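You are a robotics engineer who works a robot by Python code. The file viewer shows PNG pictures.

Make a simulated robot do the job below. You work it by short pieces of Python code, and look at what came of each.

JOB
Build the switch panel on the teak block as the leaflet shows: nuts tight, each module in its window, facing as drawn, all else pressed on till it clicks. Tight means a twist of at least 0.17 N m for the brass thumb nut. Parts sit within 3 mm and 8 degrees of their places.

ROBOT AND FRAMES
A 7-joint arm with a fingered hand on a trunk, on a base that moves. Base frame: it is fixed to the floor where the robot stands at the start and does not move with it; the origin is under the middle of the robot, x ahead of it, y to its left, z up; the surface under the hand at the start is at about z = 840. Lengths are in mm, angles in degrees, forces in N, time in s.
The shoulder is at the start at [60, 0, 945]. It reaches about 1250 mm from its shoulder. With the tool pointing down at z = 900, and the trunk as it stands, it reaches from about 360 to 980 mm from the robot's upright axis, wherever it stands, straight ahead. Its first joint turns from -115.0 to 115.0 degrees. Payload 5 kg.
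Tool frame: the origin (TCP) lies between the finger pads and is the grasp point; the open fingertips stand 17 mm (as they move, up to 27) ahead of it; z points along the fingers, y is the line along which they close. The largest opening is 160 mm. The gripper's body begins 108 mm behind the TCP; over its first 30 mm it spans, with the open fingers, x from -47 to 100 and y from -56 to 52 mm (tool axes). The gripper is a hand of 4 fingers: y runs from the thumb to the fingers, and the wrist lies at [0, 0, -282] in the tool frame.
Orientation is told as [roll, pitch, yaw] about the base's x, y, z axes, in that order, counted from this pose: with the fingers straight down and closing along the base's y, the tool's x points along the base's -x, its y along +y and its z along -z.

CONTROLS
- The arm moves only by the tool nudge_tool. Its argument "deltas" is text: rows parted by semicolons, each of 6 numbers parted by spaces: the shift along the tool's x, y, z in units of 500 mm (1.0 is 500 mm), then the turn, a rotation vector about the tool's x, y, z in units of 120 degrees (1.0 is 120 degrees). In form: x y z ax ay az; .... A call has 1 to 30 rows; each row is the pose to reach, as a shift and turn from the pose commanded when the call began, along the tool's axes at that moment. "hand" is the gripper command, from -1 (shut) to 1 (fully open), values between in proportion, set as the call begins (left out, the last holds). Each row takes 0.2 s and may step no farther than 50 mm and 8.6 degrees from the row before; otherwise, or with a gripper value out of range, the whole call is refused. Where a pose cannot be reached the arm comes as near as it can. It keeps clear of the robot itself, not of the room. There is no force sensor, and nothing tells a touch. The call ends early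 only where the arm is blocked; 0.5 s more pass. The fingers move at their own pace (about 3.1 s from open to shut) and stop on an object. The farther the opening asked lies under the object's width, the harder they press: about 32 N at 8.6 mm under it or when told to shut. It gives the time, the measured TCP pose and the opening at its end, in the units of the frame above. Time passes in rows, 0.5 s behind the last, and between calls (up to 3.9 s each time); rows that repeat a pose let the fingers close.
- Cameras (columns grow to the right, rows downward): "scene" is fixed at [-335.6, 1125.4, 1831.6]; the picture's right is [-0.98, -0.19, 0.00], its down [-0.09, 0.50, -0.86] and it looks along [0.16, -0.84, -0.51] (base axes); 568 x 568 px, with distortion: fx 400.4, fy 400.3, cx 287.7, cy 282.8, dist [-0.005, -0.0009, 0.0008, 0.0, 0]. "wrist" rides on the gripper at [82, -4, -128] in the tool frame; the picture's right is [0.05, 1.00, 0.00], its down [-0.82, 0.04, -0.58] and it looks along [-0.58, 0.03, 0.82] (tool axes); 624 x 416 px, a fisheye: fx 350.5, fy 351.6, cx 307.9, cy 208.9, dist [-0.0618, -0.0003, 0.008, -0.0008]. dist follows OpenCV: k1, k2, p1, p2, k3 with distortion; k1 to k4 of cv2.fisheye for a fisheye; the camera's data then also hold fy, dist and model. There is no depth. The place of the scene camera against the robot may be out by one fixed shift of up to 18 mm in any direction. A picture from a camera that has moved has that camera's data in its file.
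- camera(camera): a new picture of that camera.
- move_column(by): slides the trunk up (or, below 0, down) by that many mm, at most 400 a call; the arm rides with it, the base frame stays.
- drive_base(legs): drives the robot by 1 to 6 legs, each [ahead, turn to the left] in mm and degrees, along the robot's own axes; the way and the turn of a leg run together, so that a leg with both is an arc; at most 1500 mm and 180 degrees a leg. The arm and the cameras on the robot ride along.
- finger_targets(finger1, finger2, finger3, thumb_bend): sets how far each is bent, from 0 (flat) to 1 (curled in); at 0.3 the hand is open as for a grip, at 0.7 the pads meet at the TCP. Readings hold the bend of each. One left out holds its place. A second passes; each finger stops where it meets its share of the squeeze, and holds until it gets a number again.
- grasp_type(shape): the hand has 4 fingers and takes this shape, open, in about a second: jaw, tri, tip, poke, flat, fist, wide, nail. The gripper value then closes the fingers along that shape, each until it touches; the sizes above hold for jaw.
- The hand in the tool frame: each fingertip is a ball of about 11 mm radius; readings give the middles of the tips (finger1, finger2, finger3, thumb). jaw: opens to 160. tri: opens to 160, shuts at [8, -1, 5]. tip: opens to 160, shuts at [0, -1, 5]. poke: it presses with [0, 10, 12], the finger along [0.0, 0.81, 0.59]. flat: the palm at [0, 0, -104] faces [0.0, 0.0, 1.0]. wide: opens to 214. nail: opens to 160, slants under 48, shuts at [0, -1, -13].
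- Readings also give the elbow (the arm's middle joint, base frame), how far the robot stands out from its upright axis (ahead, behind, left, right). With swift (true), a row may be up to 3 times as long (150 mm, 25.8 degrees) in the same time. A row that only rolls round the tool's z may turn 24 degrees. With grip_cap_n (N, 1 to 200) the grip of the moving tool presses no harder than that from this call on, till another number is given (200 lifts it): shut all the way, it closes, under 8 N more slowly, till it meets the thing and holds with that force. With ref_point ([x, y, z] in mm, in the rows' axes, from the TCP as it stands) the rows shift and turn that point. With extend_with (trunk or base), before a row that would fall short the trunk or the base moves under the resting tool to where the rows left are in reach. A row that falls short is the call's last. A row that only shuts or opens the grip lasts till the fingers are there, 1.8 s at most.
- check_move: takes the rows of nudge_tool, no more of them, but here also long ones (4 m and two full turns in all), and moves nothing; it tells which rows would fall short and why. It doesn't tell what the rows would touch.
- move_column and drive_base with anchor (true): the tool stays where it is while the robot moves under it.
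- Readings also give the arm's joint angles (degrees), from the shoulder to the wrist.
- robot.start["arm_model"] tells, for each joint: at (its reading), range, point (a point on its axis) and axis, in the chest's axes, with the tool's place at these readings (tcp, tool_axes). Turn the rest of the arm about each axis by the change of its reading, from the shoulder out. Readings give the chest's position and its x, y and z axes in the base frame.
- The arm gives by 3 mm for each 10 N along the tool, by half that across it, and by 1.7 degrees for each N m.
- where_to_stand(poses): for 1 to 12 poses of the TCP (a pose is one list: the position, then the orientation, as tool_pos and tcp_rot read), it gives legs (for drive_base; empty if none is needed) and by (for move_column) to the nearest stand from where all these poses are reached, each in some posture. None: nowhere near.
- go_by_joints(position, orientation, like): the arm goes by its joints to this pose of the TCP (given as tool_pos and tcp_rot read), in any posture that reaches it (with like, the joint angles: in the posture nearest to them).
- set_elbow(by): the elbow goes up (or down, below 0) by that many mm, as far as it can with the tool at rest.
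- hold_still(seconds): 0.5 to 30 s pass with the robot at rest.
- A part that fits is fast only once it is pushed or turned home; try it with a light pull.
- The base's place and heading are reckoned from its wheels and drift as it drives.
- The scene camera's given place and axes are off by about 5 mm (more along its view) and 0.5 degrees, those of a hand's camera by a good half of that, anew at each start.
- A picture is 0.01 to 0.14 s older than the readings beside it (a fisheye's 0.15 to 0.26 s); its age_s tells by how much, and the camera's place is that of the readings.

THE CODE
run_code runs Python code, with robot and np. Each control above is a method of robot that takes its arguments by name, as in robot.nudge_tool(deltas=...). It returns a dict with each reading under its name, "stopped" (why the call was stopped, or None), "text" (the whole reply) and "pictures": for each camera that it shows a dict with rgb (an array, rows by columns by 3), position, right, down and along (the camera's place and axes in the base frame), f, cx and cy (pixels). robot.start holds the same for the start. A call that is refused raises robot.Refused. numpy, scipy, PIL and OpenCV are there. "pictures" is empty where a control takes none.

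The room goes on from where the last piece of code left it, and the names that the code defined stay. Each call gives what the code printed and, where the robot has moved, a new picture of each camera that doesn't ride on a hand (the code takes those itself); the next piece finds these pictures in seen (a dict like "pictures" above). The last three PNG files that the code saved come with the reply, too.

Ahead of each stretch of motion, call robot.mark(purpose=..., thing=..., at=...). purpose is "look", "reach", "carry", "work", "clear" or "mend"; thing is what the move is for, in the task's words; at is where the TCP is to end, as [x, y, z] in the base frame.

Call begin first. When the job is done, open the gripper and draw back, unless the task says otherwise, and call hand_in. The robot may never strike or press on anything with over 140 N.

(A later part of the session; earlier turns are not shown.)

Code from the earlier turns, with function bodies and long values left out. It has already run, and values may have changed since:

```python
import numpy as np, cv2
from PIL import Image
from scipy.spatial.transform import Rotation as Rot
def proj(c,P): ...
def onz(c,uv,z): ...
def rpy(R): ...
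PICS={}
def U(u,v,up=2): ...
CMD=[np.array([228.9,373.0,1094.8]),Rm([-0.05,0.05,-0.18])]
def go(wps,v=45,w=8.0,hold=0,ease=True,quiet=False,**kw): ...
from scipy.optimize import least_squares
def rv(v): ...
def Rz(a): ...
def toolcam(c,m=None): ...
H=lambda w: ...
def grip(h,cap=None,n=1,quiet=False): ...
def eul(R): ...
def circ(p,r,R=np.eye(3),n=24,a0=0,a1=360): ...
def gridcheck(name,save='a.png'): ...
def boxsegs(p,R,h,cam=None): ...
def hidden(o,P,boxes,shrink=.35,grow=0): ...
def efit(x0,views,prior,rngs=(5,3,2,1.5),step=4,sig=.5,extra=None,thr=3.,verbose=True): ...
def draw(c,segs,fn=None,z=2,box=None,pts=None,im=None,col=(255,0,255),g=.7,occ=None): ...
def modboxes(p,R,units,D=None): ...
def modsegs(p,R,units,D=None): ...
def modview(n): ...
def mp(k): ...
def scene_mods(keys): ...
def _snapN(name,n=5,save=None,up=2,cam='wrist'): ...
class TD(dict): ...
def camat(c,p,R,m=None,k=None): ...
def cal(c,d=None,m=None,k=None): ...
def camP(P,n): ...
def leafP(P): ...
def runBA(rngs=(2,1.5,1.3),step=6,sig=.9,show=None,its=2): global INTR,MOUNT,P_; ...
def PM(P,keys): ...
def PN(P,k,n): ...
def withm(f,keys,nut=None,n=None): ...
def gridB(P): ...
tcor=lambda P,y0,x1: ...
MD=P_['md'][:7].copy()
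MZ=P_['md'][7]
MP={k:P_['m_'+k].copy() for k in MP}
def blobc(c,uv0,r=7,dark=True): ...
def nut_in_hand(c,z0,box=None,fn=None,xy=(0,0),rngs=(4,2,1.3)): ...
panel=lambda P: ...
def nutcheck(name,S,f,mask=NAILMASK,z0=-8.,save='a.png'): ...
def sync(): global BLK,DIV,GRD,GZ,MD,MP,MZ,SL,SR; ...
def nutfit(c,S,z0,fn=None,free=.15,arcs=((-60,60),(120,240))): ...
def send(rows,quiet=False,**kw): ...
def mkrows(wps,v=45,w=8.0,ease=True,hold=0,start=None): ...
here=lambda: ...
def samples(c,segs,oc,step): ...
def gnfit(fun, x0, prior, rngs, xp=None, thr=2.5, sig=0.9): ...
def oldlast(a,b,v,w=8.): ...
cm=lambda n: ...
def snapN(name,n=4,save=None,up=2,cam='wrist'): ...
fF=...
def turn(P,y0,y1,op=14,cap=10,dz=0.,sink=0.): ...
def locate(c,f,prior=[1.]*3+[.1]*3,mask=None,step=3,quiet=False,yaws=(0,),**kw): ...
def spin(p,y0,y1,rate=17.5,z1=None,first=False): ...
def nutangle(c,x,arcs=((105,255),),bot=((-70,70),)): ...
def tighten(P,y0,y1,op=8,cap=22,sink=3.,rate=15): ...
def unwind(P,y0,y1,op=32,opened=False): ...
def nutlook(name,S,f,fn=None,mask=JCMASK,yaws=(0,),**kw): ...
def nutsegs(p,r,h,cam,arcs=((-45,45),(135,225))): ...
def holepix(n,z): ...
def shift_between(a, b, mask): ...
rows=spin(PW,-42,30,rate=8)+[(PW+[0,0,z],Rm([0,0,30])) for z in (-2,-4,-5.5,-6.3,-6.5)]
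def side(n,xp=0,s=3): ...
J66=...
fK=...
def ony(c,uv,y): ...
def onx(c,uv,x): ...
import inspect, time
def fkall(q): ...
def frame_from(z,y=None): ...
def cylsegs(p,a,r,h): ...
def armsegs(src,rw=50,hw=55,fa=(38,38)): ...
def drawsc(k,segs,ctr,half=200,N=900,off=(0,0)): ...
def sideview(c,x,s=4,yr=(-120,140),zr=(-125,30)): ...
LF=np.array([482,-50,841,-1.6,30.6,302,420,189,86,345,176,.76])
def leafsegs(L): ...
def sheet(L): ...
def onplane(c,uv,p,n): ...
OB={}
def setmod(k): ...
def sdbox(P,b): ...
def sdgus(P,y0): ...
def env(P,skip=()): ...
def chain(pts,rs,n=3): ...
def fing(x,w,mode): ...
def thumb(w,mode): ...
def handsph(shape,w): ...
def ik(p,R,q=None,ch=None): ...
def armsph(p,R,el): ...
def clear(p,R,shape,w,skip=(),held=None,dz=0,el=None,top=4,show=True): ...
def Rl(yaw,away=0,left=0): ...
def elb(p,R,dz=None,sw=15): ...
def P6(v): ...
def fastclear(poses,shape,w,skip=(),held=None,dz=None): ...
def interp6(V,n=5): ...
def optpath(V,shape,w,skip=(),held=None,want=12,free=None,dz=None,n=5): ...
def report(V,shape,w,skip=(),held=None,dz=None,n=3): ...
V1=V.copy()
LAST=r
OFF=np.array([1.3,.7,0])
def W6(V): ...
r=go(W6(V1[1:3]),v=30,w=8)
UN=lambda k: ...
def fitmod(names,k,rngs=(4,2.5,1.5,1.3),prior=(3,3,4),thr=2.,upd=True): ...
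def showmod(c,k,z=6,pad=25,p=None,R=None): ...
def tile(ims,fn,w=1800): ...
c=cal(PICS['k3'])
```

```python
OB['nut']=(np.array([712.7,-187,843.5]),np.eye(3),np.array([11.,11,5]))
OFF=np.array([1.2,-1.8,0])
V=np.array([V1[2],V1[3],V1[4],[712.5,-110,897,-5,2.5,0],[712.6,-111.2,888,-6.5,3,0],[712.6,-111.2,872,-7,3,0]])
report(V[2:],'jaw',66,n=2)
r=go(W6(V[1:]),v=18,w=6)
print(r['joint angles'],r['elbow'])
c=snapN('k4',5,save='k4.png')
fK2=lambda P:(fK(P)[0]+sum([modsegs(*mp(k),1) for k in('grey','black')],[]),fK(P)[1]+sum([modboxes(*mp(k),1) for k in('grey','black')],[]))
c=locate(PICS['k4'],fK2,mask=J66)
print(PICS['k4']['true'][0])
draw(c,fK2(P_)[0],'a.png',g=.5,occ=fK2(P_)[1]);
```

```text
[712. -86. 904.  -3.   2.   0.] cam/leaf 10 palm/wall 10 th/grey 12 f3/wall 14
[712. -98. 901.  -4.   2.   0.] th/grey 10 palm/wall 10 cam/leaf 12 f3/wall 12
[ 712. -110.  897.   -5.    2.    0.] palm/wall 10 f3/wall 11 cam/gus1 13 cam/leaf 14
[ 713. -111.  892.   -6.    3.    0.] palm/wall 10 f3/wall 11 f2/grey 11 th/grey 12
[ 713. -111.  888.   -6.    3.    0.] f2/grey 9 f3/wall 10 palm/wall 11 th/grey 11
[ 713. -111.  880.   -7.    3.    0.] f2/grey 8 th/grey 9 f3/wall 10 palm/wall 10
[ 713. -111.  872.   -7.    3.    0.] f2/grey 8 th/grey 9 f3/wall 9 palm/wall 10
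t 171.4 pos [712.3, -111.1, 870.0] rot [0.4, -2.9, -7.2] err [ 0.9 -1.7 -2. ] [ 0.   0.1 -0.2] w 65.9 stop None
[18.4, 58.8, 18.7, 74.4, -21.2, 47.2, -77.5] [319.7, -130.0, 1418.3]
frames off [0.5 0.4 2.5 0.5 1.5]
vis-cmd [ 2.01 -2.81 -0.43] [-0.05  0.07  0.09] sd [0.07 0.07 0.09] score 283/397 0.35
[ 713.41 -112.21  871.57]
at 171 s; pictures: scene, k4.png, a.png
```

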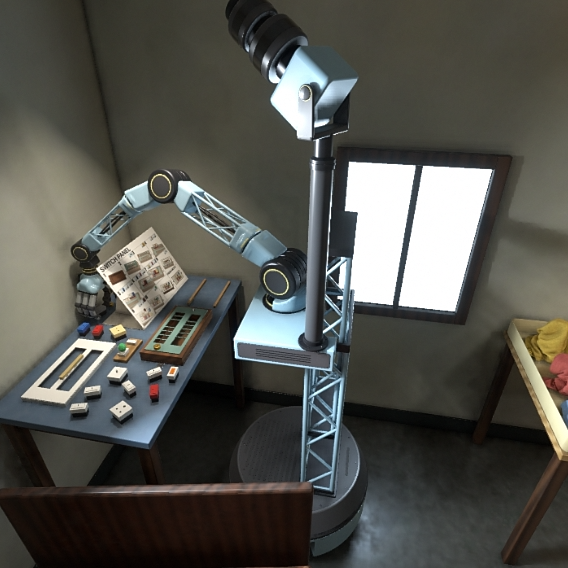

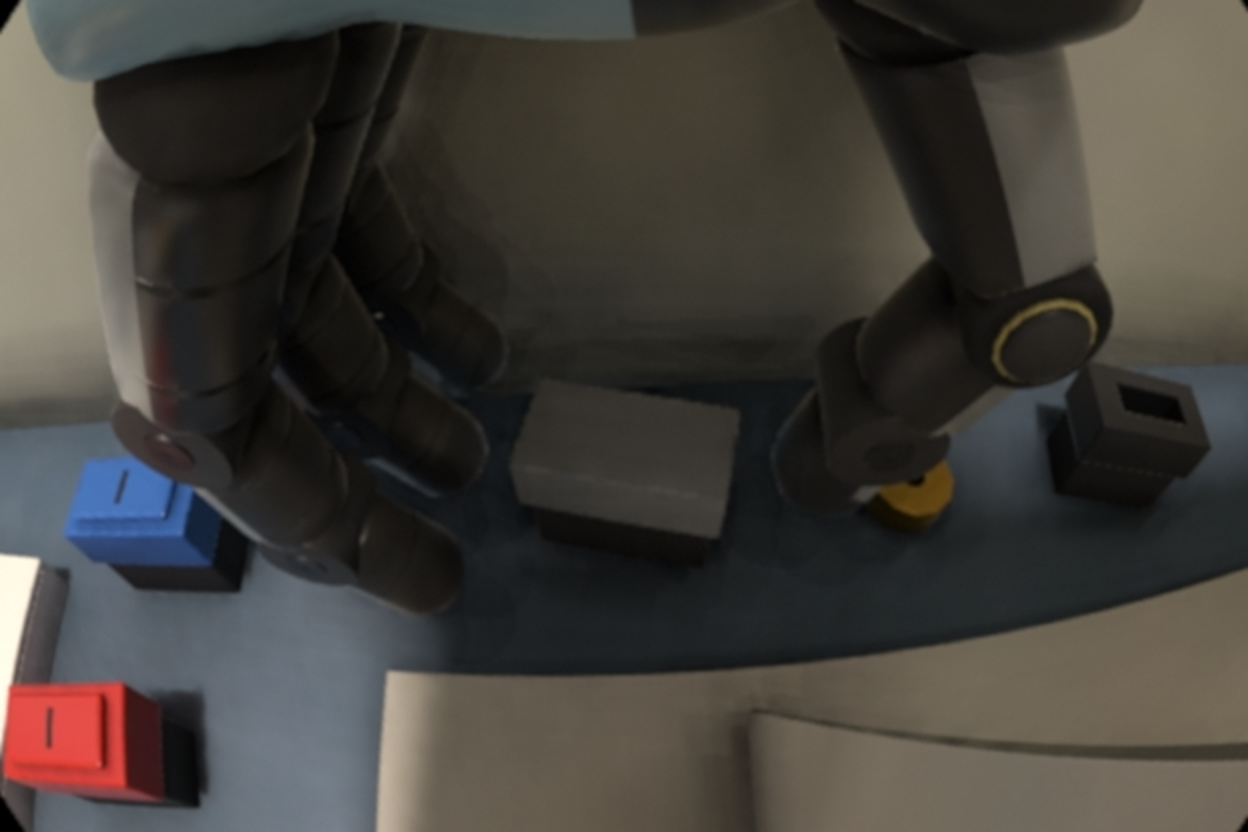

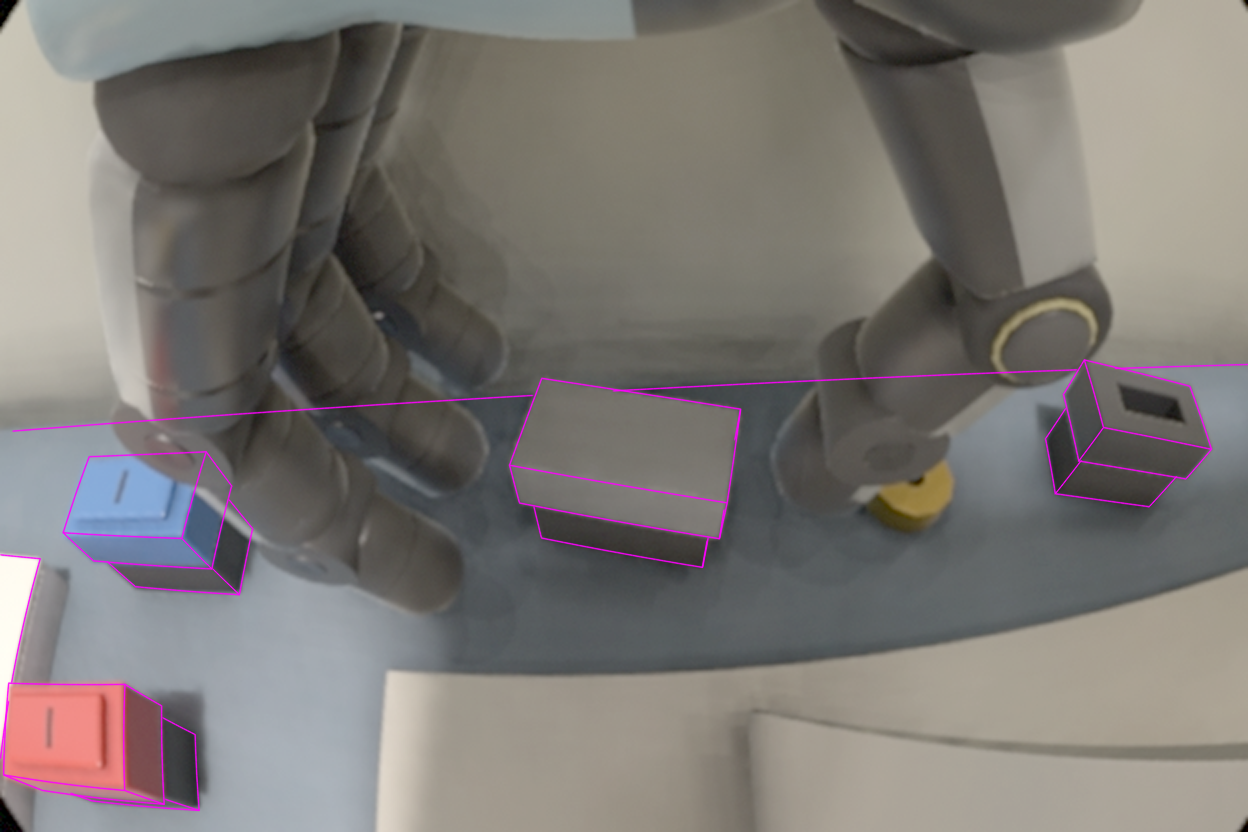

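```python
r=grip(H(34),cap=10,n=3)
c=snapN('k5',5,save='k5.png')
def inhand(name,k,p0,R0,mask=None,prior=(3,3,3,6,6,8),rngs=(5,3,2,1.5,1.3),thr=2.):
    cc=PICS[name]
    if mask is not None: cc['mask']=mask
    cal(cc); tc=toolcam(cc)
    def f(x):
        p=p0+x[:3]; R=rv(x[3:])@R0; return tc,modsegs(p,R,UN(k)),(lambda:modboxes(p,R,UN(k)))
    x,sd=efit(np.zeros(6),[f],prior,rngs=rngs,step=2,thr=thr); p=p0+x[:3]; R=rv(x[3:])@R0
    print('in hand',k,p,'moved',x,'sd',sd); return p,R,showmod(tc,k,p=p,R=R)
def handmask(c,grow=2.5):
    tc=toolcam(c); m=np.zeros((416,624),np.uint8); ft=np.array(c['fingertips']); w=c['gripper_width']
    sh=c.get('shape',LAST['shape']); S=[]
    for i,x in enumerate((30,0,-30)):
        y=ft[i][1]
        md='flat' if y>108 else ('creep' if y>90 and sh!='jaw' else ('nail' if sh=='nail' and i==1 else 'jaw'))
        S+=fing(x,max(2*(y-10),0),md)
    S+=thumb(max(2*(-ft[3][1]-13),0),'nail' if sh=='nail' else 'jaw')
    for s in S:
        d=np.linalg.norm(s[:3]-tc['position']); a=(s[:3]-tc['position'])/d; uv=proj(tc,[q[0] for q in circ(s[:3],s[3]+grow-1,frame_from(a),16)])
        cv2.fillConvexPoly(m,cv2.convexHull(np.clip(uv,-2000,2000).astype(np.int32)),1)
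    m[-26:]=1
    return m>0
m=handmask(PICS['k5'])
pt,Rt=PICS['k4']['true']; pm,Rmod=mp('grey')
HP,HR,im=inhand('k5','grey',Rt.T@(pm-pt),Rt.T@Rmod,m)
a=PICS['k5']['rgb'].astype(float); a=255*(a/255)**.5; a[m]=a[m]*.7+[60,0,0]
tile([cv2.resize(a.astype(np.uint8)[::-1,::-1],None,fx=1.5,fy=1.5),im],'a.png')
```

```text
t 173.0 pos [712.4, -110.9, 870.0] rot [0.4, -2.9, -7.2] err [ 1.  -1.5 -2. ] [ 0.   0.1 -0.2] w 39.9 stop None
tips [[29.7, 25.7, 5.3], [0.3, 34.8, 7.4], [-30.6, 24.8, 4.8], [-0.4, -32.4, 4.3]] [0.63, 0.58, 0.63, 0.6]
frames off [2.7 0.4 0.5 4.9 1.9]
n,med|r| [(64, 0.17)]
in hand grey [ 1.27  3.04 -4.47] moved [ 0.61  2.08 -2.33  0.74 -0.12 -1.96] sd [0.23 0.17 0.37 0.5  0.28 0.33]
at 173 s; pictures: scene, k5.png, a.png
```

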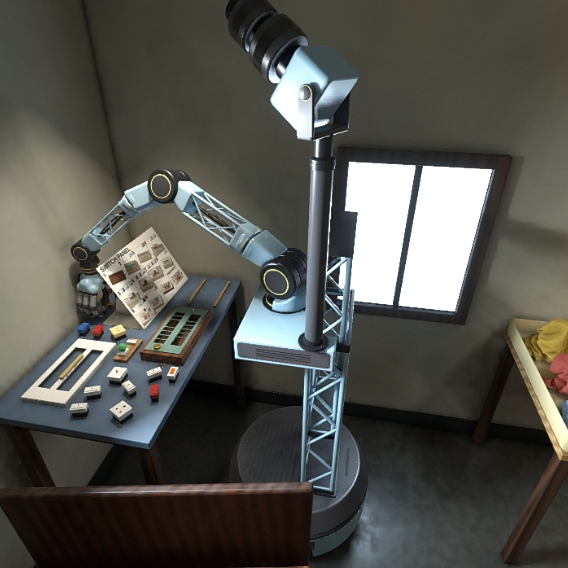

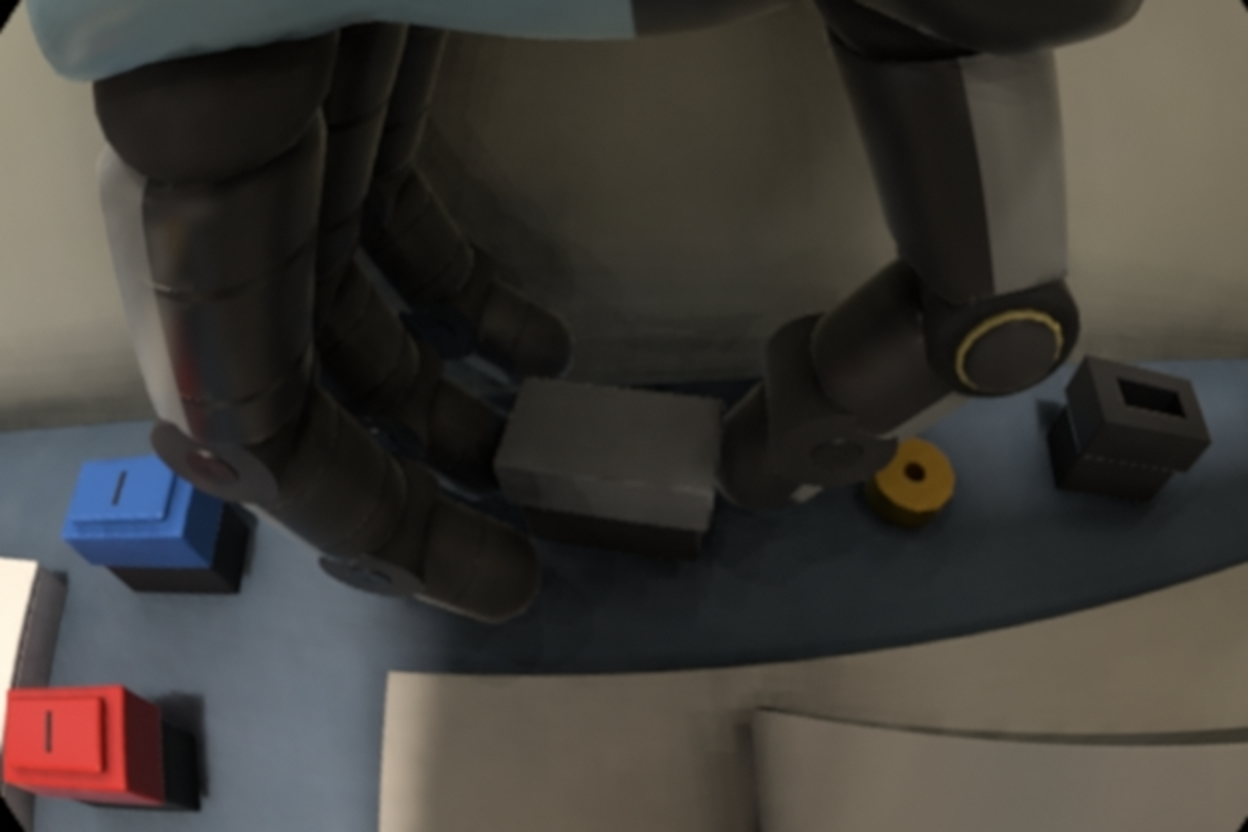

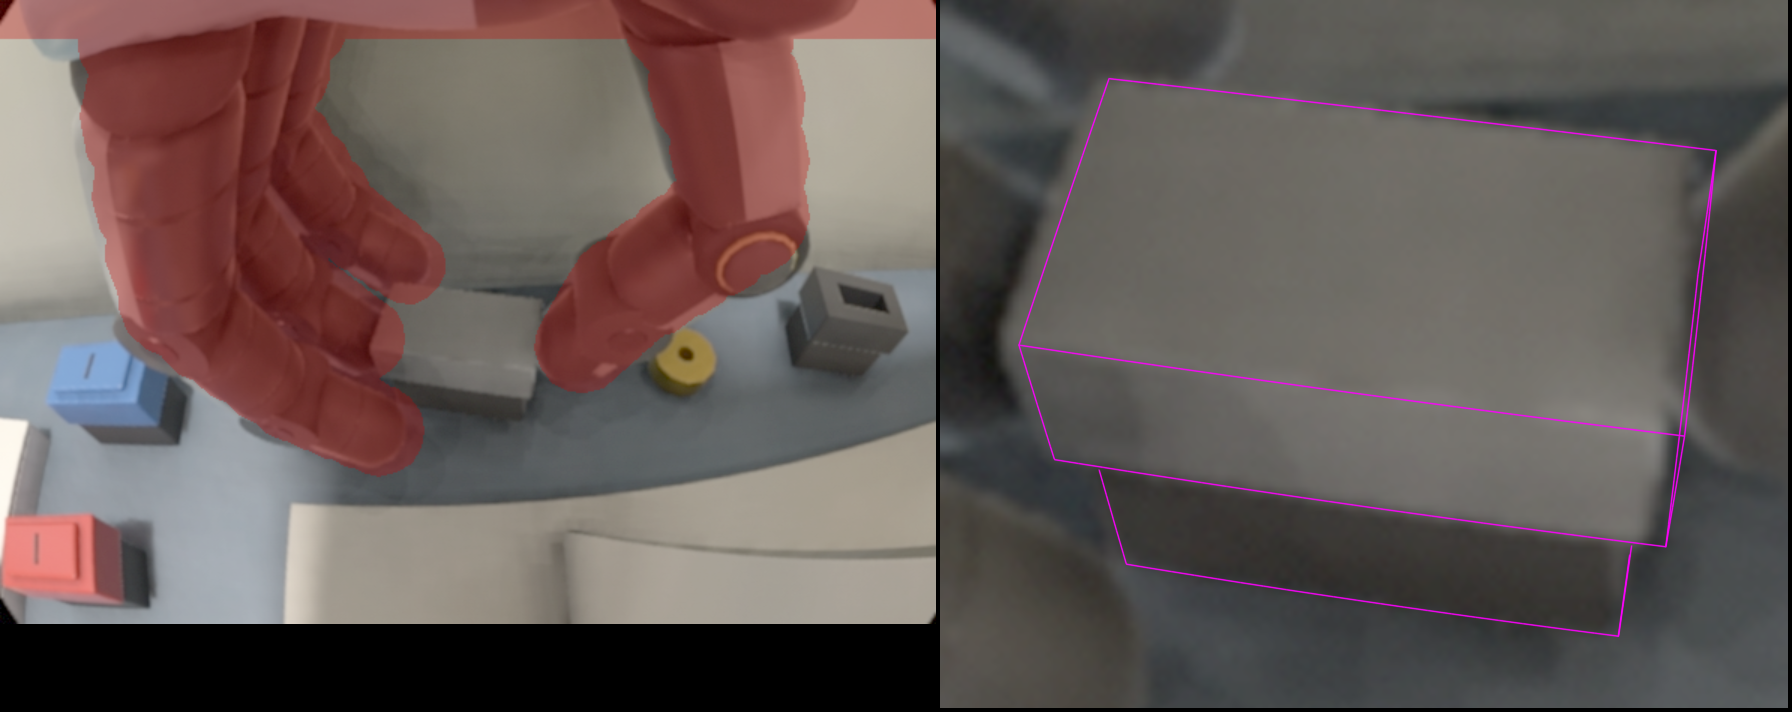

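```python
def handmask(c,grow=2.,which=(0,1,2,3),shape=None):
    tc=toolcam(c); m=np.zeros((416,624),np.uint8); ft=np.array(c['fingertips'])
    sh=shape or c.get('shape',LAST['shape']); S=[]
    for i,x in enumerate((30,0,-30)):
        if i not in which: continue
        y=ft[i][1]
        md='flat' if y>108 else ('creep' if y>90 and sh!='jaw' else ('nail' if sh=='nail' and i==1 else 'jaw'))
        F=fing(x,max(2*(y-10),0),md); S+=F+[np.r_[x+3,F[4][1:3],12.5]]
    if 3 in which: F=thumb(max(2*(-ft[3][1]-13),0),'nail' if sh=='nail' else 'jaw'); S+=F+[np.r_[4,F[4][1:3],15]]
    for s in S:
        a=(s[:3]-tc['position']); uv=proj(tc,[q[0] for q in circ(s[:3],s[3]+grow-1,frame_from(a),16)])
        cv2.fillConvexPoly(m,cv2.convexHull(np.clip(uv,-2000,2000).astype(np.int32)),1)
    m[-26:]=1; m[-45:,-200:]=1; m[-30:,:220]=1
    return m>0
HP,HR,im=inhand('k5','grey',HP,HR,handmask(PICS['k5'],which=(0,)))
def heldsph(p,R,u=1):
    ys=[-5,5] if u==1 else [-18,0,18]
    return np.array([np.r_[p+R@[a,b,z],r] for a in(-15,0,15) for b in ys for z,r in((-7.5,8.5),(-28,7))])
HS=heldsph(HP,HR); OB.pop('grey',None)
Rg=CMD[1].copy(); print(rpy(Rg),eul(Rg@HR))
V=optpath([[713,-111.5,884,-7,3,0],[712,-95,898,-8,2,2],[708,-60,903,-12,2,4],[696,-30,920,-28,4,4],[660,20,945,-45,5,2],[560,90,955,-62,3,0]],'jaw',40,held=HS,want=13,n=4)
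report(V,'jaw',40,held=HS); V2=V.copy(); print(np.round(V,1))
Rp=Rz(-76)@Rg
clear([385,158,872],Rp,'jaw',62,held=None,el=elb(np.array([385,158,872.]),Rp),top=6);
Image.fromarray(im).save('a.png')
```

```text
n,med|r| [(119, 0.27)]
in hand grey [ 1.1   4.44 -4.37] moved [-0.16  1.4   0.1   1.01 -0.08  0.77] sd [0.12 0.06 0.18 0.31 0.24 0.21]
[ 0.37 -2.98 -7.01] [-0.49  1.71 75.55]
[ 713. -112.  884.   -7.    3.    0.] palm/wall 10 f3/wall 10 held/table 14 cam/gus1 15
[ 712. -106.  887.   -7.    3.    1.] palm/wall 11 f3/wall 11 held/table 17 cam/leaf 17
[ 711. -101.  890.   -7.    3.    1.] palm/wall 12 f3/wall 12 cam/leaf 15 held/table 20
[710. -95. 893.  -7.   3.   2.] cam/leaf 12 palm/wall 13 f3/wall 13 held/table 23
[709. -85. 895.  -8.   2.   3.] cam/leaf 11 palm/wall 12 f3/wall 13 wrist/wall 23
[708. -74. 896.  -9.   2.   3.] cam/leaf 11 palm/wall 11 f3/wall 12 f1/blue 21
[708. -63. 898. -10.   1.   4.] cam/leaf 10 palm/wall 10 f3/wall 11 f1/blue 14
[703. -52. 906. -16.   2.   4.] f1/blue 10 f3/wall 11 palm/wall 14 cam/leaf 15
[698. -40. 913. -22.   3.   4.] f3/wall 12 held/blue 13 f1/blue 15 f2/blue 17
[693. -28. 921. -27.   4.   4.] palm/leaf 12 f3/wall 13 held/blue 13 f1/blue 23
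[682. -12. 929. -33.   4.   4.] palm/leaf 13 f3/wall 20 held/blue 21 held/redB 33
[671.   5. 937. -39.   5.   3.] palm/leaf 16 f3/wall 28 held/blue 30 held/redB 31
[660.  21. 945. -45.   5.   2.] palm/leaf 14 th/leaf 30 f3/wall 37 held/redB 37
[627.  44. 948. -51.   4.   1.] palm/leaf 30 th/leaf 38 held/redB 41 held/yel 53
[593.  67. 952. -56.   4.   1.] held/redB 53 held/yel 54 th/yel 56 palm/leaf 58
[560.  90. 955. -62.   3.   0.] th/lamp 57 held/yel 60 held/lamp 60 th/yel 67
[[ 713.  -111.5  884.    -7.     3.     0. ]
 [ 709.6  -95.2  893.2   -7.3    2.7    2. ]
 [ 707.7  -63.3  897.8  -10.1    1.2    4. ]
 [ 693.4  -27.9  921.   -27.5    4.     4.4]
 [ 660.5   20.9  944.6  -45.1    4.9    2.2]
 [ 560.    90.   955.   -62.     3.     0. ]]
[385. 158. 872.] [  0.  -3. -83.] f3/lamp -3 f1/dim -1 f3/holder 10 f1/table 13 th/table 15 f2/table 15 el [ 162.  206. 1560.]
at 173 s; pictures: a.png
```

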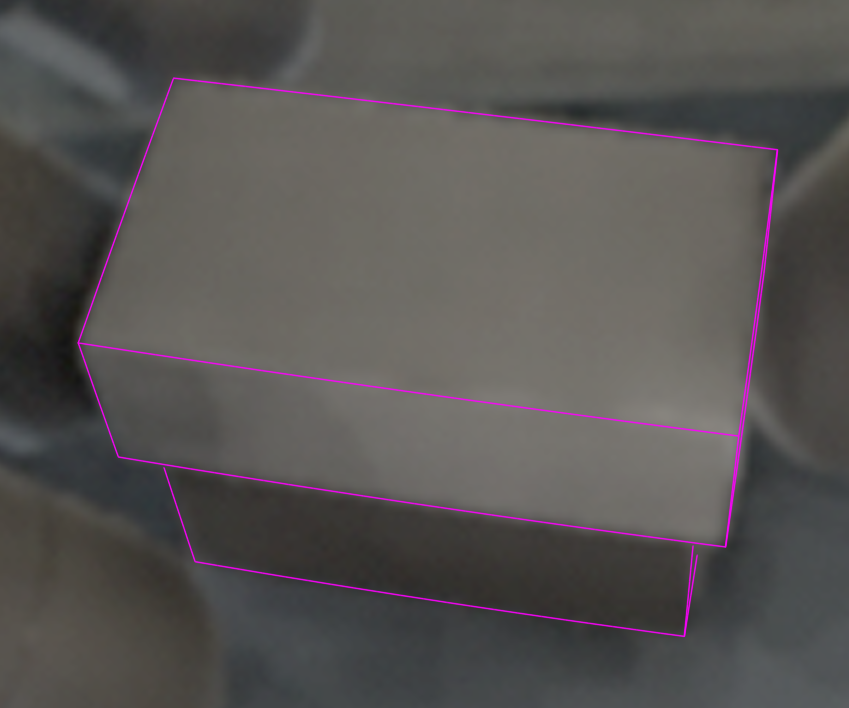

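```python
OB['lug']=(np.array([321.8,135,842]),np.eye(3),np.array([12,12,5.]))
OB['stickA']=(np.array([372,-370,843]),np.eye(3),np.array([6,130,5.])); OB['stickB']=(np.array([268,-370,843]),np.eye(3),np.array([6,130,5.]))
S=np.vstack(list(handsph('jaw',62).values())+[HS]); S=S[S[:,2]>-140]
best=[]
for yaw in range(-150,61,15):
    R=Rz(yaw+7)@Rg; Q=S[:,:3]@R.T
    XY=np.array([(x,y) for x in range(240,730,10) for y in range(-180,430,10)],float)
    P=(np.c_[XY,np.full(len(XY),871)][:,None]+Q[None]).reshape(-1,3)
    d=np.min([v for v in env(P,('table',)).values()],axis=0).reshape(len(XY),-1)-S[:,3]
    cl=d.min(1)
    for i in np.where(cl>9)[0]: best.append((np.hypot(XY[i,0]-660,XY[i,1]-20),*XY[i],yaw,cl[i]))
best.sort(); seen_=[]
for b in best:
    if all(np.hypot(b[1]-s[1],b[2]-s[2])>35 for s in seen_): seen_.append(b); print(np.round(b))
    if len(seen_)>14: break
```

```text
[117. 700. -90. -15.  12.]
[206. 460. -30.   0.   9.]
[256. 460. 180. -75.   9.]
[380. 670. 400. -90.  11.]
[383. 710. 400.   0.  13.]
[400. 640. 420. -75.  15.]
[404. 600. 420. -75.  16.]
[405. 520. 400. -30.  10.]
[412. 560. 420. -75.  16.]
[438. 410. 380.   0.  13.]
[461. 430. 420. -30.  11.]
[474. 390. 410.   0.  17.]
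[479. 240. 250.  60.   9.]
[490. 280. 330.  60.  10.]
[516. 240. 320. -45.   9.]
at 173 s; pictures: none, as the robot has not moved
```

```python
bb=[]
for yaw in range(-20,31,5):
    R=Rz(yaw+7)@Rg; Q=S[:,:3]@R.T
    XY=np.array([(x,y) for x in range(436,490,3) for y in range(-70,10,3)],float)
    P=(np.c_[XY,np.full(len(XY),871)][:,None]+Q[None]).reshape(-1,3)
    cl=(np.min([v for v in env(P,('table',)).values()],axis=0).reshape(len(XY),-1)-S[:,3]).min(1); i=cl.argmax(); print(yaw,XY[i],round(cl[i],1))
def toV(p,R):
    f=lambda v:Rot.from_matrix(Rl(*v)@R.T).as_rotvec(); y=rpy(R)[2]
    return np.r_[p,least_squares(f,[y,0,0]).x]
```

```text
-20 [448. -46.] 14.7
-15 [448. -46.] 15.8
-10 [451. -46.] 14.7
-5 [454. -40.] 13.5
0 [457. -37.] 11.7
5 [460. -31.] 8.3
10 [460. -28.] 5.4
15 [460. -61.] 1.4
20 [460. -70.] -2.3
25 [460. -70.] -5.4
30 [460. -58.] -7.7
at 173 s; pictures: none, as the robot has not moved
```

```python
Rp=Rz(-5)@Rg; vp=toV([450,-44,884],Rp); print(vp)
V=optpath([V2[0],V2[1],V2[2],V2[3],[655,30,932,-25,4,2],[560,52,935,-20,3,0],[475,10,925,-14,3,0],np.r_[451,-40,903,vp[3:]],vp],'jaw',40,held=HS,want=14,free=[3,4,5,6,7],n=4)
report(V[2:],'jaw',40,held=HS); V3=V.copy()
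cl=fastclear([P6(v) for v in interp6(V,6)],'jaw',40,held=HS); print(cl.min())
assert cl.min()>8.5
OFF=np.array([1.8,-2.5,0])
robot.mark(purpose='carry',thing='grey blank module, set aside to free the second brass nut',at=[450,-44,871])
rows=mkrows(W6(V[:4]),v=16,w=6,ease=False); rows=[((rows[0][0]+CMD[0])/2,rows[0][1])]+rows
rows+=mkrows(W6(V[4:7]),v=36,w=7,ease=False,start=rows[-1]); rows+=mkrows(W6(V[7:]),v=22,w=7,ease=True,start=rows[-1]); print(len(rows))
r=send(rows); print(r['fingertips'],r['joint angles'])
c=snapN('k6',5,save='k6.png')
HP,HR,im=inhand('k6','grey',HP,HR,handmask(PICS['k6'],which=(0,)))
c=locate(PICS['k6'],fK,mask=handmask(PICS['k6'])); pt,Rt=PICS['k6']['true']; print(pt+Rt@HP,eul(Rt@HR))
Image.fromarray(im).save('a.png')
```

```text
[450.   -44.   884.   -12.01   2.99   0.26]
[708. -63. 898. -10.   1.   4.] cam/leaf 10 palm/wall 10 f3/wall 11 f1/blue 14
[702. -49. 909. -15.   1.   5.] f3/wall 12 f1/blue 13 palm/wall 14 f2/blue 16
[696. -35. 919. -19.   1.   6.] held/blue 14 f3/wall 14 palm/wall 18 palm/leaf 19
[691. -20. 930. -24.   1.   6.] f3/wall 16 palm/leaf 16 held/blue 21 palm/wall 22
[677.  -4. 931. -24.   2.   5.] palm/leaf 18 held/blue 23 held/redB 30 f3/wall 30
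[663.  12. 932. -24.   3.   4.] palm/leaf 23 held/redB 26 held/blue 27 f1/redB 34
[649.  28. 933. -25.   3.   3.] held/redB 26 palm/leaf 28 th/leaf 36 held/blue 36
[620.  33. 933. -23.   3.   2.] th/leaf 19 palm/leaf 22 held/redB 26 held/yel 33
[591.  38. 933. -22.   3.   1.] th/leaf 13 palm/leaf 25 held/yel 27 held/redB 31
[562.  44. 933. -20.   3.   0.] th/leaf 22 held/yel 27 palm/leaf 35 th/yel 38
[536.  33. 930. -18.   3.   0.] held/yel 23 th/leaf 25 th/yel 35 f1/lamp 36
[510.  21. 927. -16.   3.   0.] held/yel 23 th/leaf 26 f3/yel 33 f1/lamp 34
[483.  10. 923. -15.   3.  -0.] th/leaf 31 held/fuse 32 f3/yel 32 held/yel 33
[473.  -4. 917. -14.   3.   0.] f3/yel 26 th/leaf 31 held/leaf 34 f1/fuse 34
[463. -18. 910. -13.   3.   0.] f3/yel 25 held/leaf 31 f1/block 31 th/leaf 36
[452. -32. 903. -12.   3.   0.] f1/block 18 f3/leaf 28 held/leaf 31 held/block 32
[452. -36. 897. -12.   3.   0.] f1/block 15 f3/leaf 23 held/table 27 held/leaf 28
[451. -40. 890. -12.   3.   0.] f1/block 14 f3/leaf 18 held/table 21 held/leaf 25
[450. -44. 884. -12.   3.   0.] f1/block 13 f3/leaf 14 held/table 14 held/leaf 22
8.477110386342478
Traceback (most recent call last):
  File "code114", line 5, in <module>
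    assert cl.min()>8.5
           ^^^^^^^^^^^^
AssertionError
at 173 s; pictures: none, as the robot has not moved
```

```python
OFF=np.array([1.8,-2.5,0])
robot.mark(purpose='carry',thing='grey blank module, set aside to free the second brass nut',at=[450,-44,871])
rows=mkrows(W6(V[:4]),v=17,w=6,ease=False); rows=[((rows[0][0]+CMD[0])/2,rows[0][1])]+rows
rows+=mkrows(W6(V[4:7]),v=36,w=7,ease=False,start=rows[-1]); rows+=mkrows(W6(V[7:]),v=22,w=7,ease=True,start=rows[-1]); print(len(rows))
r=send(rows); print(r['fingertips'],r['joint angles'])
c=snapN('k6',5,save='k6.png')
HP,HR,im=inhand('k6','grey',HP,HR,handmask(PICS['k6'],which=(0,)))
c=locate(PICS['k6'],fK,mask=handmask(PICS['k6'])); pt,Rt=PICS['k6']['true']; print(pt+Rt@HP,eul(Rt@HR))
Image.fromarray(im).save('a.png')
```

```text
22
t 177.9 pos [448.2, -41.0, 883.7] rot [0.3, -3.2, -11.9] err [ 0.   0.5 -0.3] [-0.1 -0.2  0.1] w 38.4 stop None
[[30.4, 25.5, 5.4], [0.3, 34.8, 7.4], [-30.9, 24.2, 5.3], [0.0, -30.8, 3.7]] [15.8, 36.7, 14.0, 121.3, -23.6, 21.4, -61.1]
n,med|r| [(136, 0.23)]
in hand grey [ 0.64  3.94 -3.83] moved [-0.46 -0.5   0.54 -1.34  1.3  -0.28] sd [0.11 0.05 0.18 0.22 0.18 0.18]
vis-cmd [ 0.98 -1.15 -0.75] [ 0.04 -0.04  0.06] sd [0.11 0.16 0.27] score 348/434 0.21
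[449.17 -38.65 887.06] [ 0.94  0.51 71.  ]
at 178 s; pictures: scene, k6.png, a.png
```

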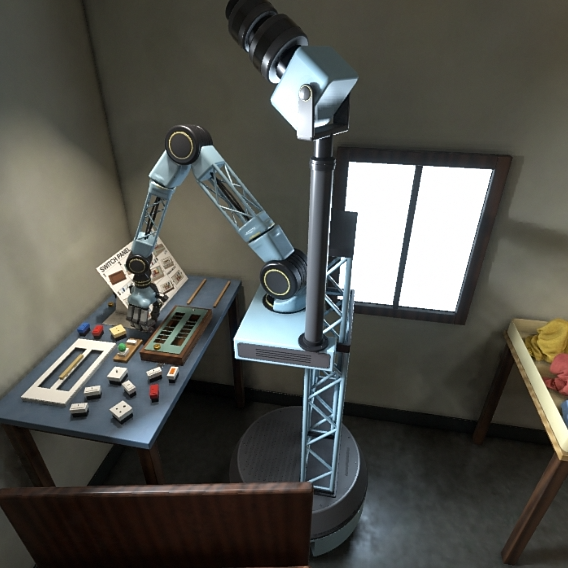

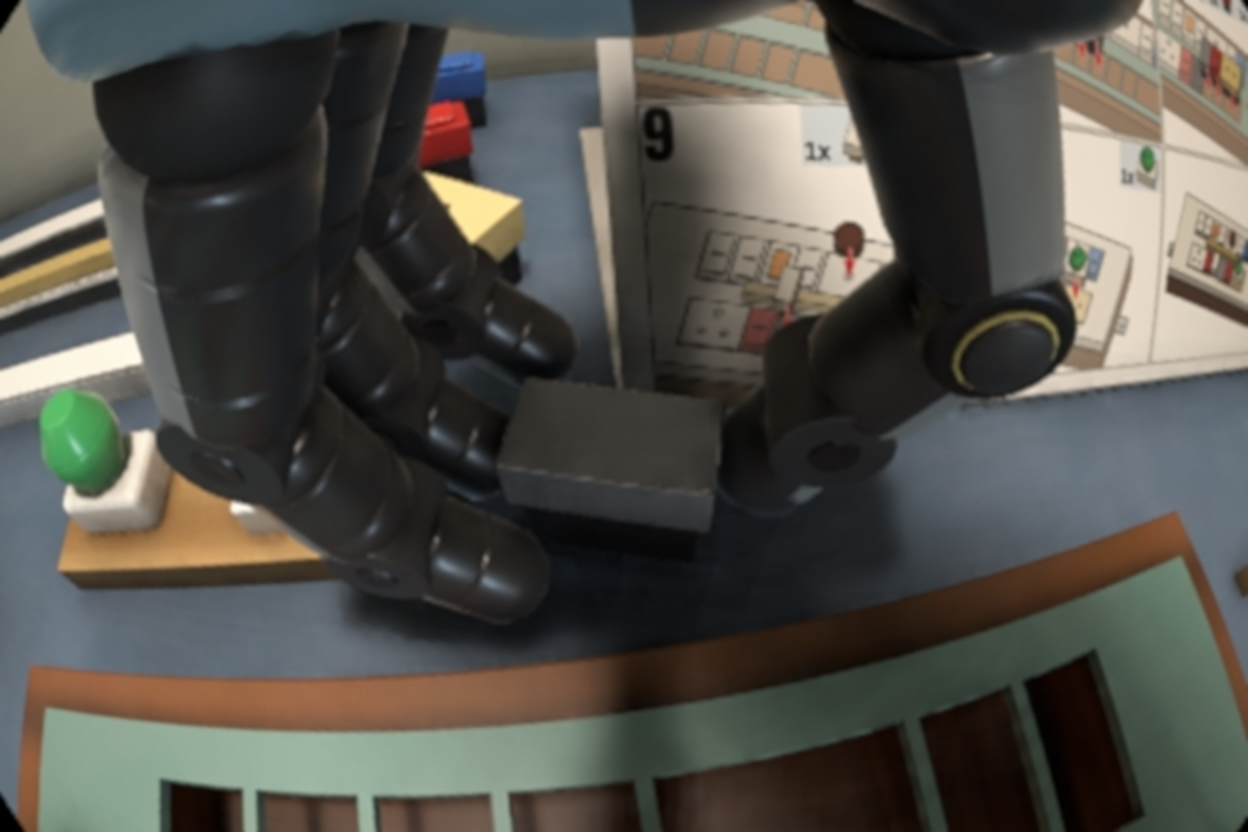

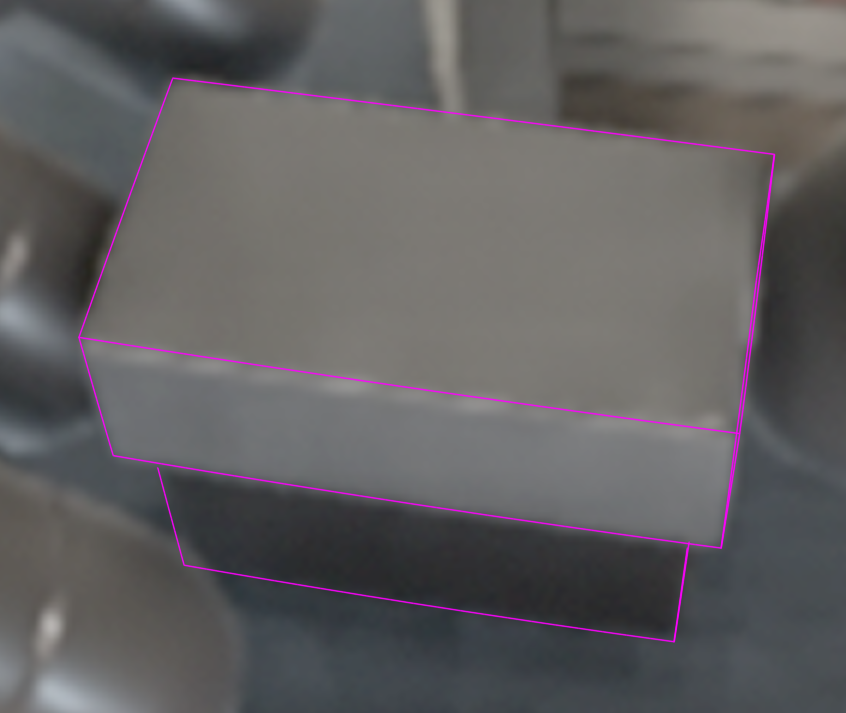

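```python
p=CMD[0].copy(); R=CMD[1].copy()
r=send([(p+[0,0,-7],R),(p+[0,0,-12],R),(p+[0,0,-13.6],R)])
robot.mark(purpose='clear',thing='grey blank module',at=[450,-42,905])
p=CMD[0].copy()
r=send([(p,R),(p,R),(p+[0,0,8],R),(p+[0,0,24],R),(p+[1,2,33],R),(p+[1,2,34],R)],hand=H(66))
c=snapN('k7',5,save='k7.png')
fK0=withm(fF,[k for k in MP if k not in('grey','black')])
c=locate(PICS['k7'],fK,mask=handmask(PICS['k7']))
MP['grey']=np.array([449.2,-38.7,71.]); fitmod(['k7'],'grey')
v0=toV(PICS['k7']['true'][0],CMD[1]); print(v0)
V=optpath([v0,[485,10,918,-14,3,0],[580,52,925,-14,3,0],[675,35,918,-10,3,0],[706,-5,908,-5,2,0],[712,-45,904,-2,1.4,0],[712,-135,903,0,1.5,0],[711.6,-200,900,-2,2,0],[711.4,-262.8,898,-4,2.5,0]],'jaw',66,want=14,n=4)
report(V,'jaw',66,n=2); V4=V.copy()
for yw in(-4,-6,-8): clear([711.4,-262.8,872],Rl(yw,3),'jaw',66,['black'],el=elb(np.array([711.4,-262.8,872]),Rl(yw,3)))
Image.fromarray(showmod('k7','grey')).save('a.png')
```

```text
t 178.7 pos [448.2, -41.9, 870.5] rot [0.3, -3.2, -12.0] err [ 0.  -0.4  0.1] [-0.1 -0.2  0. ] w 38.6 stop None
t 181.5 pos [448.3, -39.1, 904.2] rot [0.3, -3.2, -11.9] err [-0.9  0.4 -0.2] [-0.1 -0.2  0.1] w 65.4 stop None
frames off [0.4 1.8 2.2 0.5 4.1]
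vis-cmd [ 0.35 -1.58 -1.05] [-0.06 -0.04  0.03] sd [0.09 0.16 0.29] score 373/468 0.19
n,med|r| [(132, 0.24)]
grey [448.32 -39.24  70.97] [0.04 0.04 0.17]
[449.55 -41.08 903.35 -12.01   2.99   0.26]
[450. -41. 903. -12.   3.   0.] f2/grey 17 f1/block 18 th/grey 21 f1/grey 21
[467. -15. 911. -13.   3.   0.] th/grey 18 f3/yel 23 f1/fuse 29 f2/fuse 33
[485.  10. 918. -14.   3.   0.] th/leaf 25 th/grey 27 f1/lamp 30 f3/yel 30
[532.  32. 922. -14.   3.   0.] th/leaf 16 f1/lamp 24 th/yel 30 palm/leaf 35
[579.  53. 925. -14.   3.   0.] th/leaf 19 th/yel 30 palm/leaf 39 f3/redB 49
[627.  44. 922. -12.   3.   0.] th/redB 28 palm/leaf 36 th/leaf 37 th/yel 37
[675.  35. 918. -10.   3.   0.] th/redB 28 th/blue 29 f3/blue 37 f1/redB 37
[692.  16. 913.  -8.   2.   0.] f2/blue 23 f3/blue 25 th/blue 27 f1/redB 28
[708.  -4. 909.  -5.   2.   0.] palm/wall 13 f2/blue 14 f1/blue 14 f3/wall 15
[710. -23. 907.  -4.   1.   0.] f2/blue 12 palm/wall 12 f1/blue 12 f3/wall 15
[711. -42. 905.  -2.   1.   0.] f2/blue 9 cam/leaf 10 f1/blue 10 palm/wall 10
[711. -88. 906.  -1.   1.   0.] palm/wall 10 cam/leaf 10 wrist/wall 12 f3/wall 16
[ 711. -135.  906.    1.   -0.    0.] cam/gus1 7 wrist/wall 8 palm/wall 8 cam/leaf 11
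[ 711. -168.  907.   -0.    1.    0.] palm/wall 11 cam/leaf 11 wrist/wall 12 f3/wall 16
[ 712. -202.  907.   -2.    2.    0.] cam/leaf 11 palm/wall 12 th/black 15 f3/wall 15
[ 711. -233.  902.   -3.    2.    0.] th/black 10 palm/wall 12 cam/leaf 13 f3/wall 14
[ 711. -263.  898.   -4.    2.    0.] palm/wall 12 f3/wall 13 f2/black 14 th/black 16
[ 711. -263.  872.] [ 0. -3. -4.] palm/wall 13 f1/table 13 f3/wall 14 f2/table 15 el [ 341.  -86. 1391.]
[ 711. -263.  872.] [ 0. -3. -6.] f3/wall 12 palm/wall 12 f1/table 13 f2/table 15 el [ 341.  -86. 1391.]
[ 711. -263.  872.] [ 0. -3. -8.] f3/wall 10 palm/wall 11 f1/table 13 th/table 15 el [ 341.  -86. 1391.]
at 182 s; pictures: scene, k7.png, a.png
```

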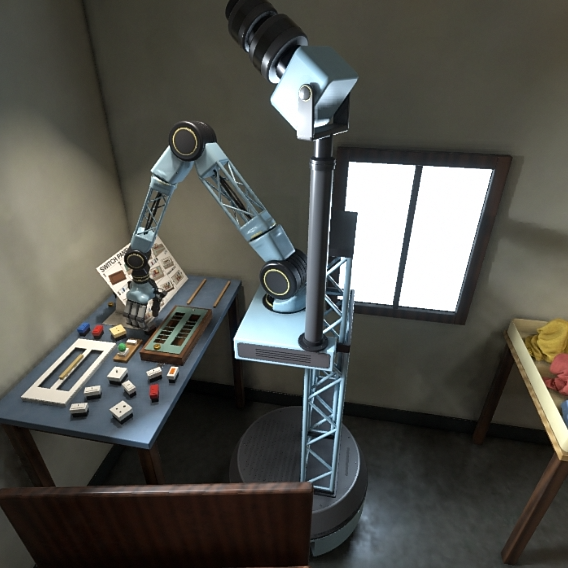

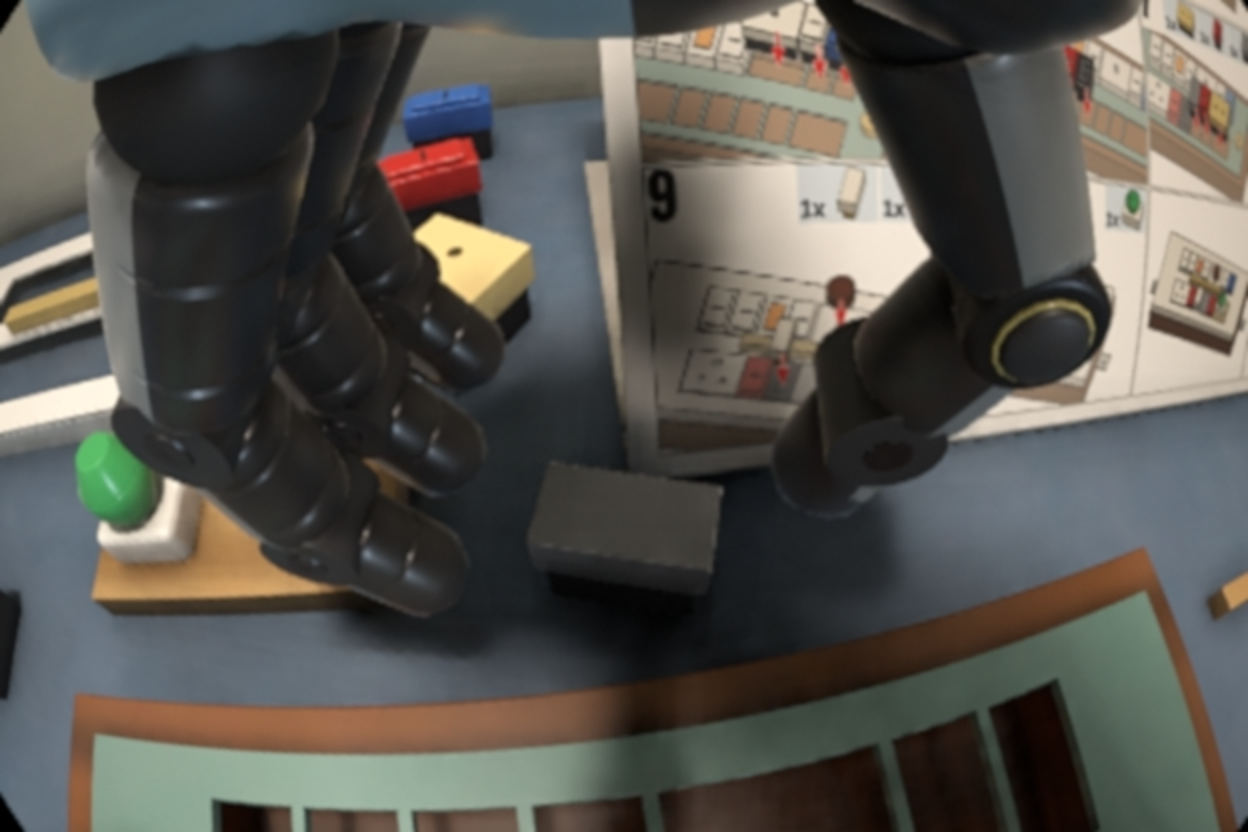

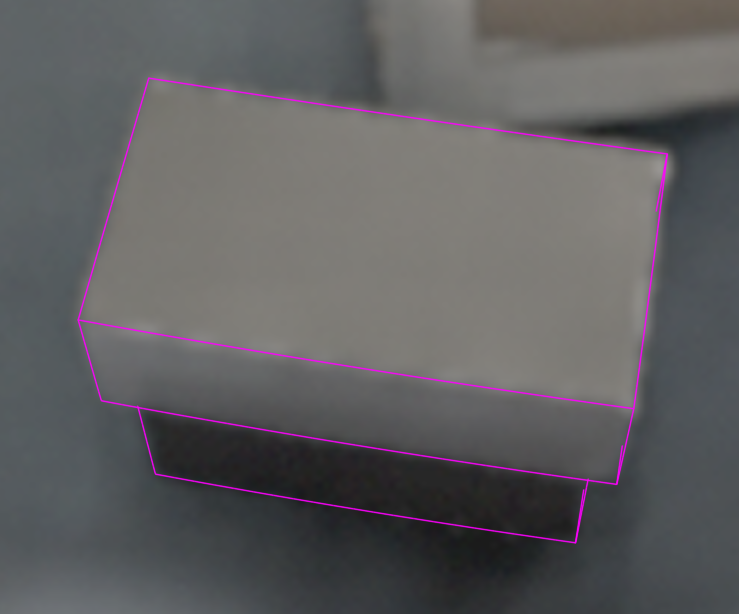

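```python
OFF=np.array([1.2,-2.0,-.3])
robot.mark(purpose='reach',thing='black fuse-holder module (it boxes in the second brass nut)',at=[711,-263,872])
r=go(W6(V4[1:5]),v=38,w=7)
print(r['joint angles'],r['elbow'])
c=snapN('k8',5)
fK3=withm(fF,[k for k in MP])
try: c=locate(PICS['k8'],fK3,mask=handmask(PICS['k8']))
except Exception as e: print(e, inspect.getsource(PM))
def fmods(keys=None,base=None):
    keys=list(MP) if keys is None else keys; base=fF if base is None else base
    def g(P):
        return base(P)+sum([modsegs(*mp(k),UN(k)) for k in keys],[]),sum([modboxes(*mp(k),UN(k)) for k in keys],[])
    return g
c=locate(PICS['k8'],fmods(),mask=handmask(PICS['k8'])); print(PICS['k8']['true'][0])
```

```text
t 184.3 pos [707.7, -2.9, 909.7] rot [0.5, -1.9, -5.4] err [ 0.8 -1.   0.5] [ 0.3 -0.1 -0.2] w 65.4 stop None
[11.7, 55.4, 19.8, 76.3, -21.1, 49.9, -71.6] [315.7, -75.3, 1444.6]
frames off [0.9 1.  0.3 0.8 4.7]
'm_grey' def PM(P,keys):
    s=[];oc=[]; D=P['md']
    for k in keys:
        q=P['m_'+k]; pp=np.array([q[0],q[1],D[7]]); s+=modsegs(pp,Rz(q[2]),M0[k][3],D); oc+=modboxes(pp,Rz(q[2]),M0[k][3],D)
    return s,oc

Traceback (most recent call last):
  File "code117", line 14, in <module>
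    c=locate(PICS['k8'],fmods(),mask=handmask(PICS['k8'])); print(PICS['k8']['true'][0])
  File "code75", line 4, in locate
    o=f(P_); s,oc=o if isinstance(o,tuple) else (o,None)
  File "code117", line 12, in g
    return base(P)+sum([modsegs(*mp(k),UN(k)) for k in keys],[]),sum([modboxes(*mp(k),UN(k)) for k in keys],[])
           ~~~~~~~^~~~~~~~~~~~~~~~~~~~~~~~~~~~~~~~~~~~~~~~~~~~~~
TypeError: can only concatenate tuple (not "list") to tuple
at 184 s; pictures: scene
```

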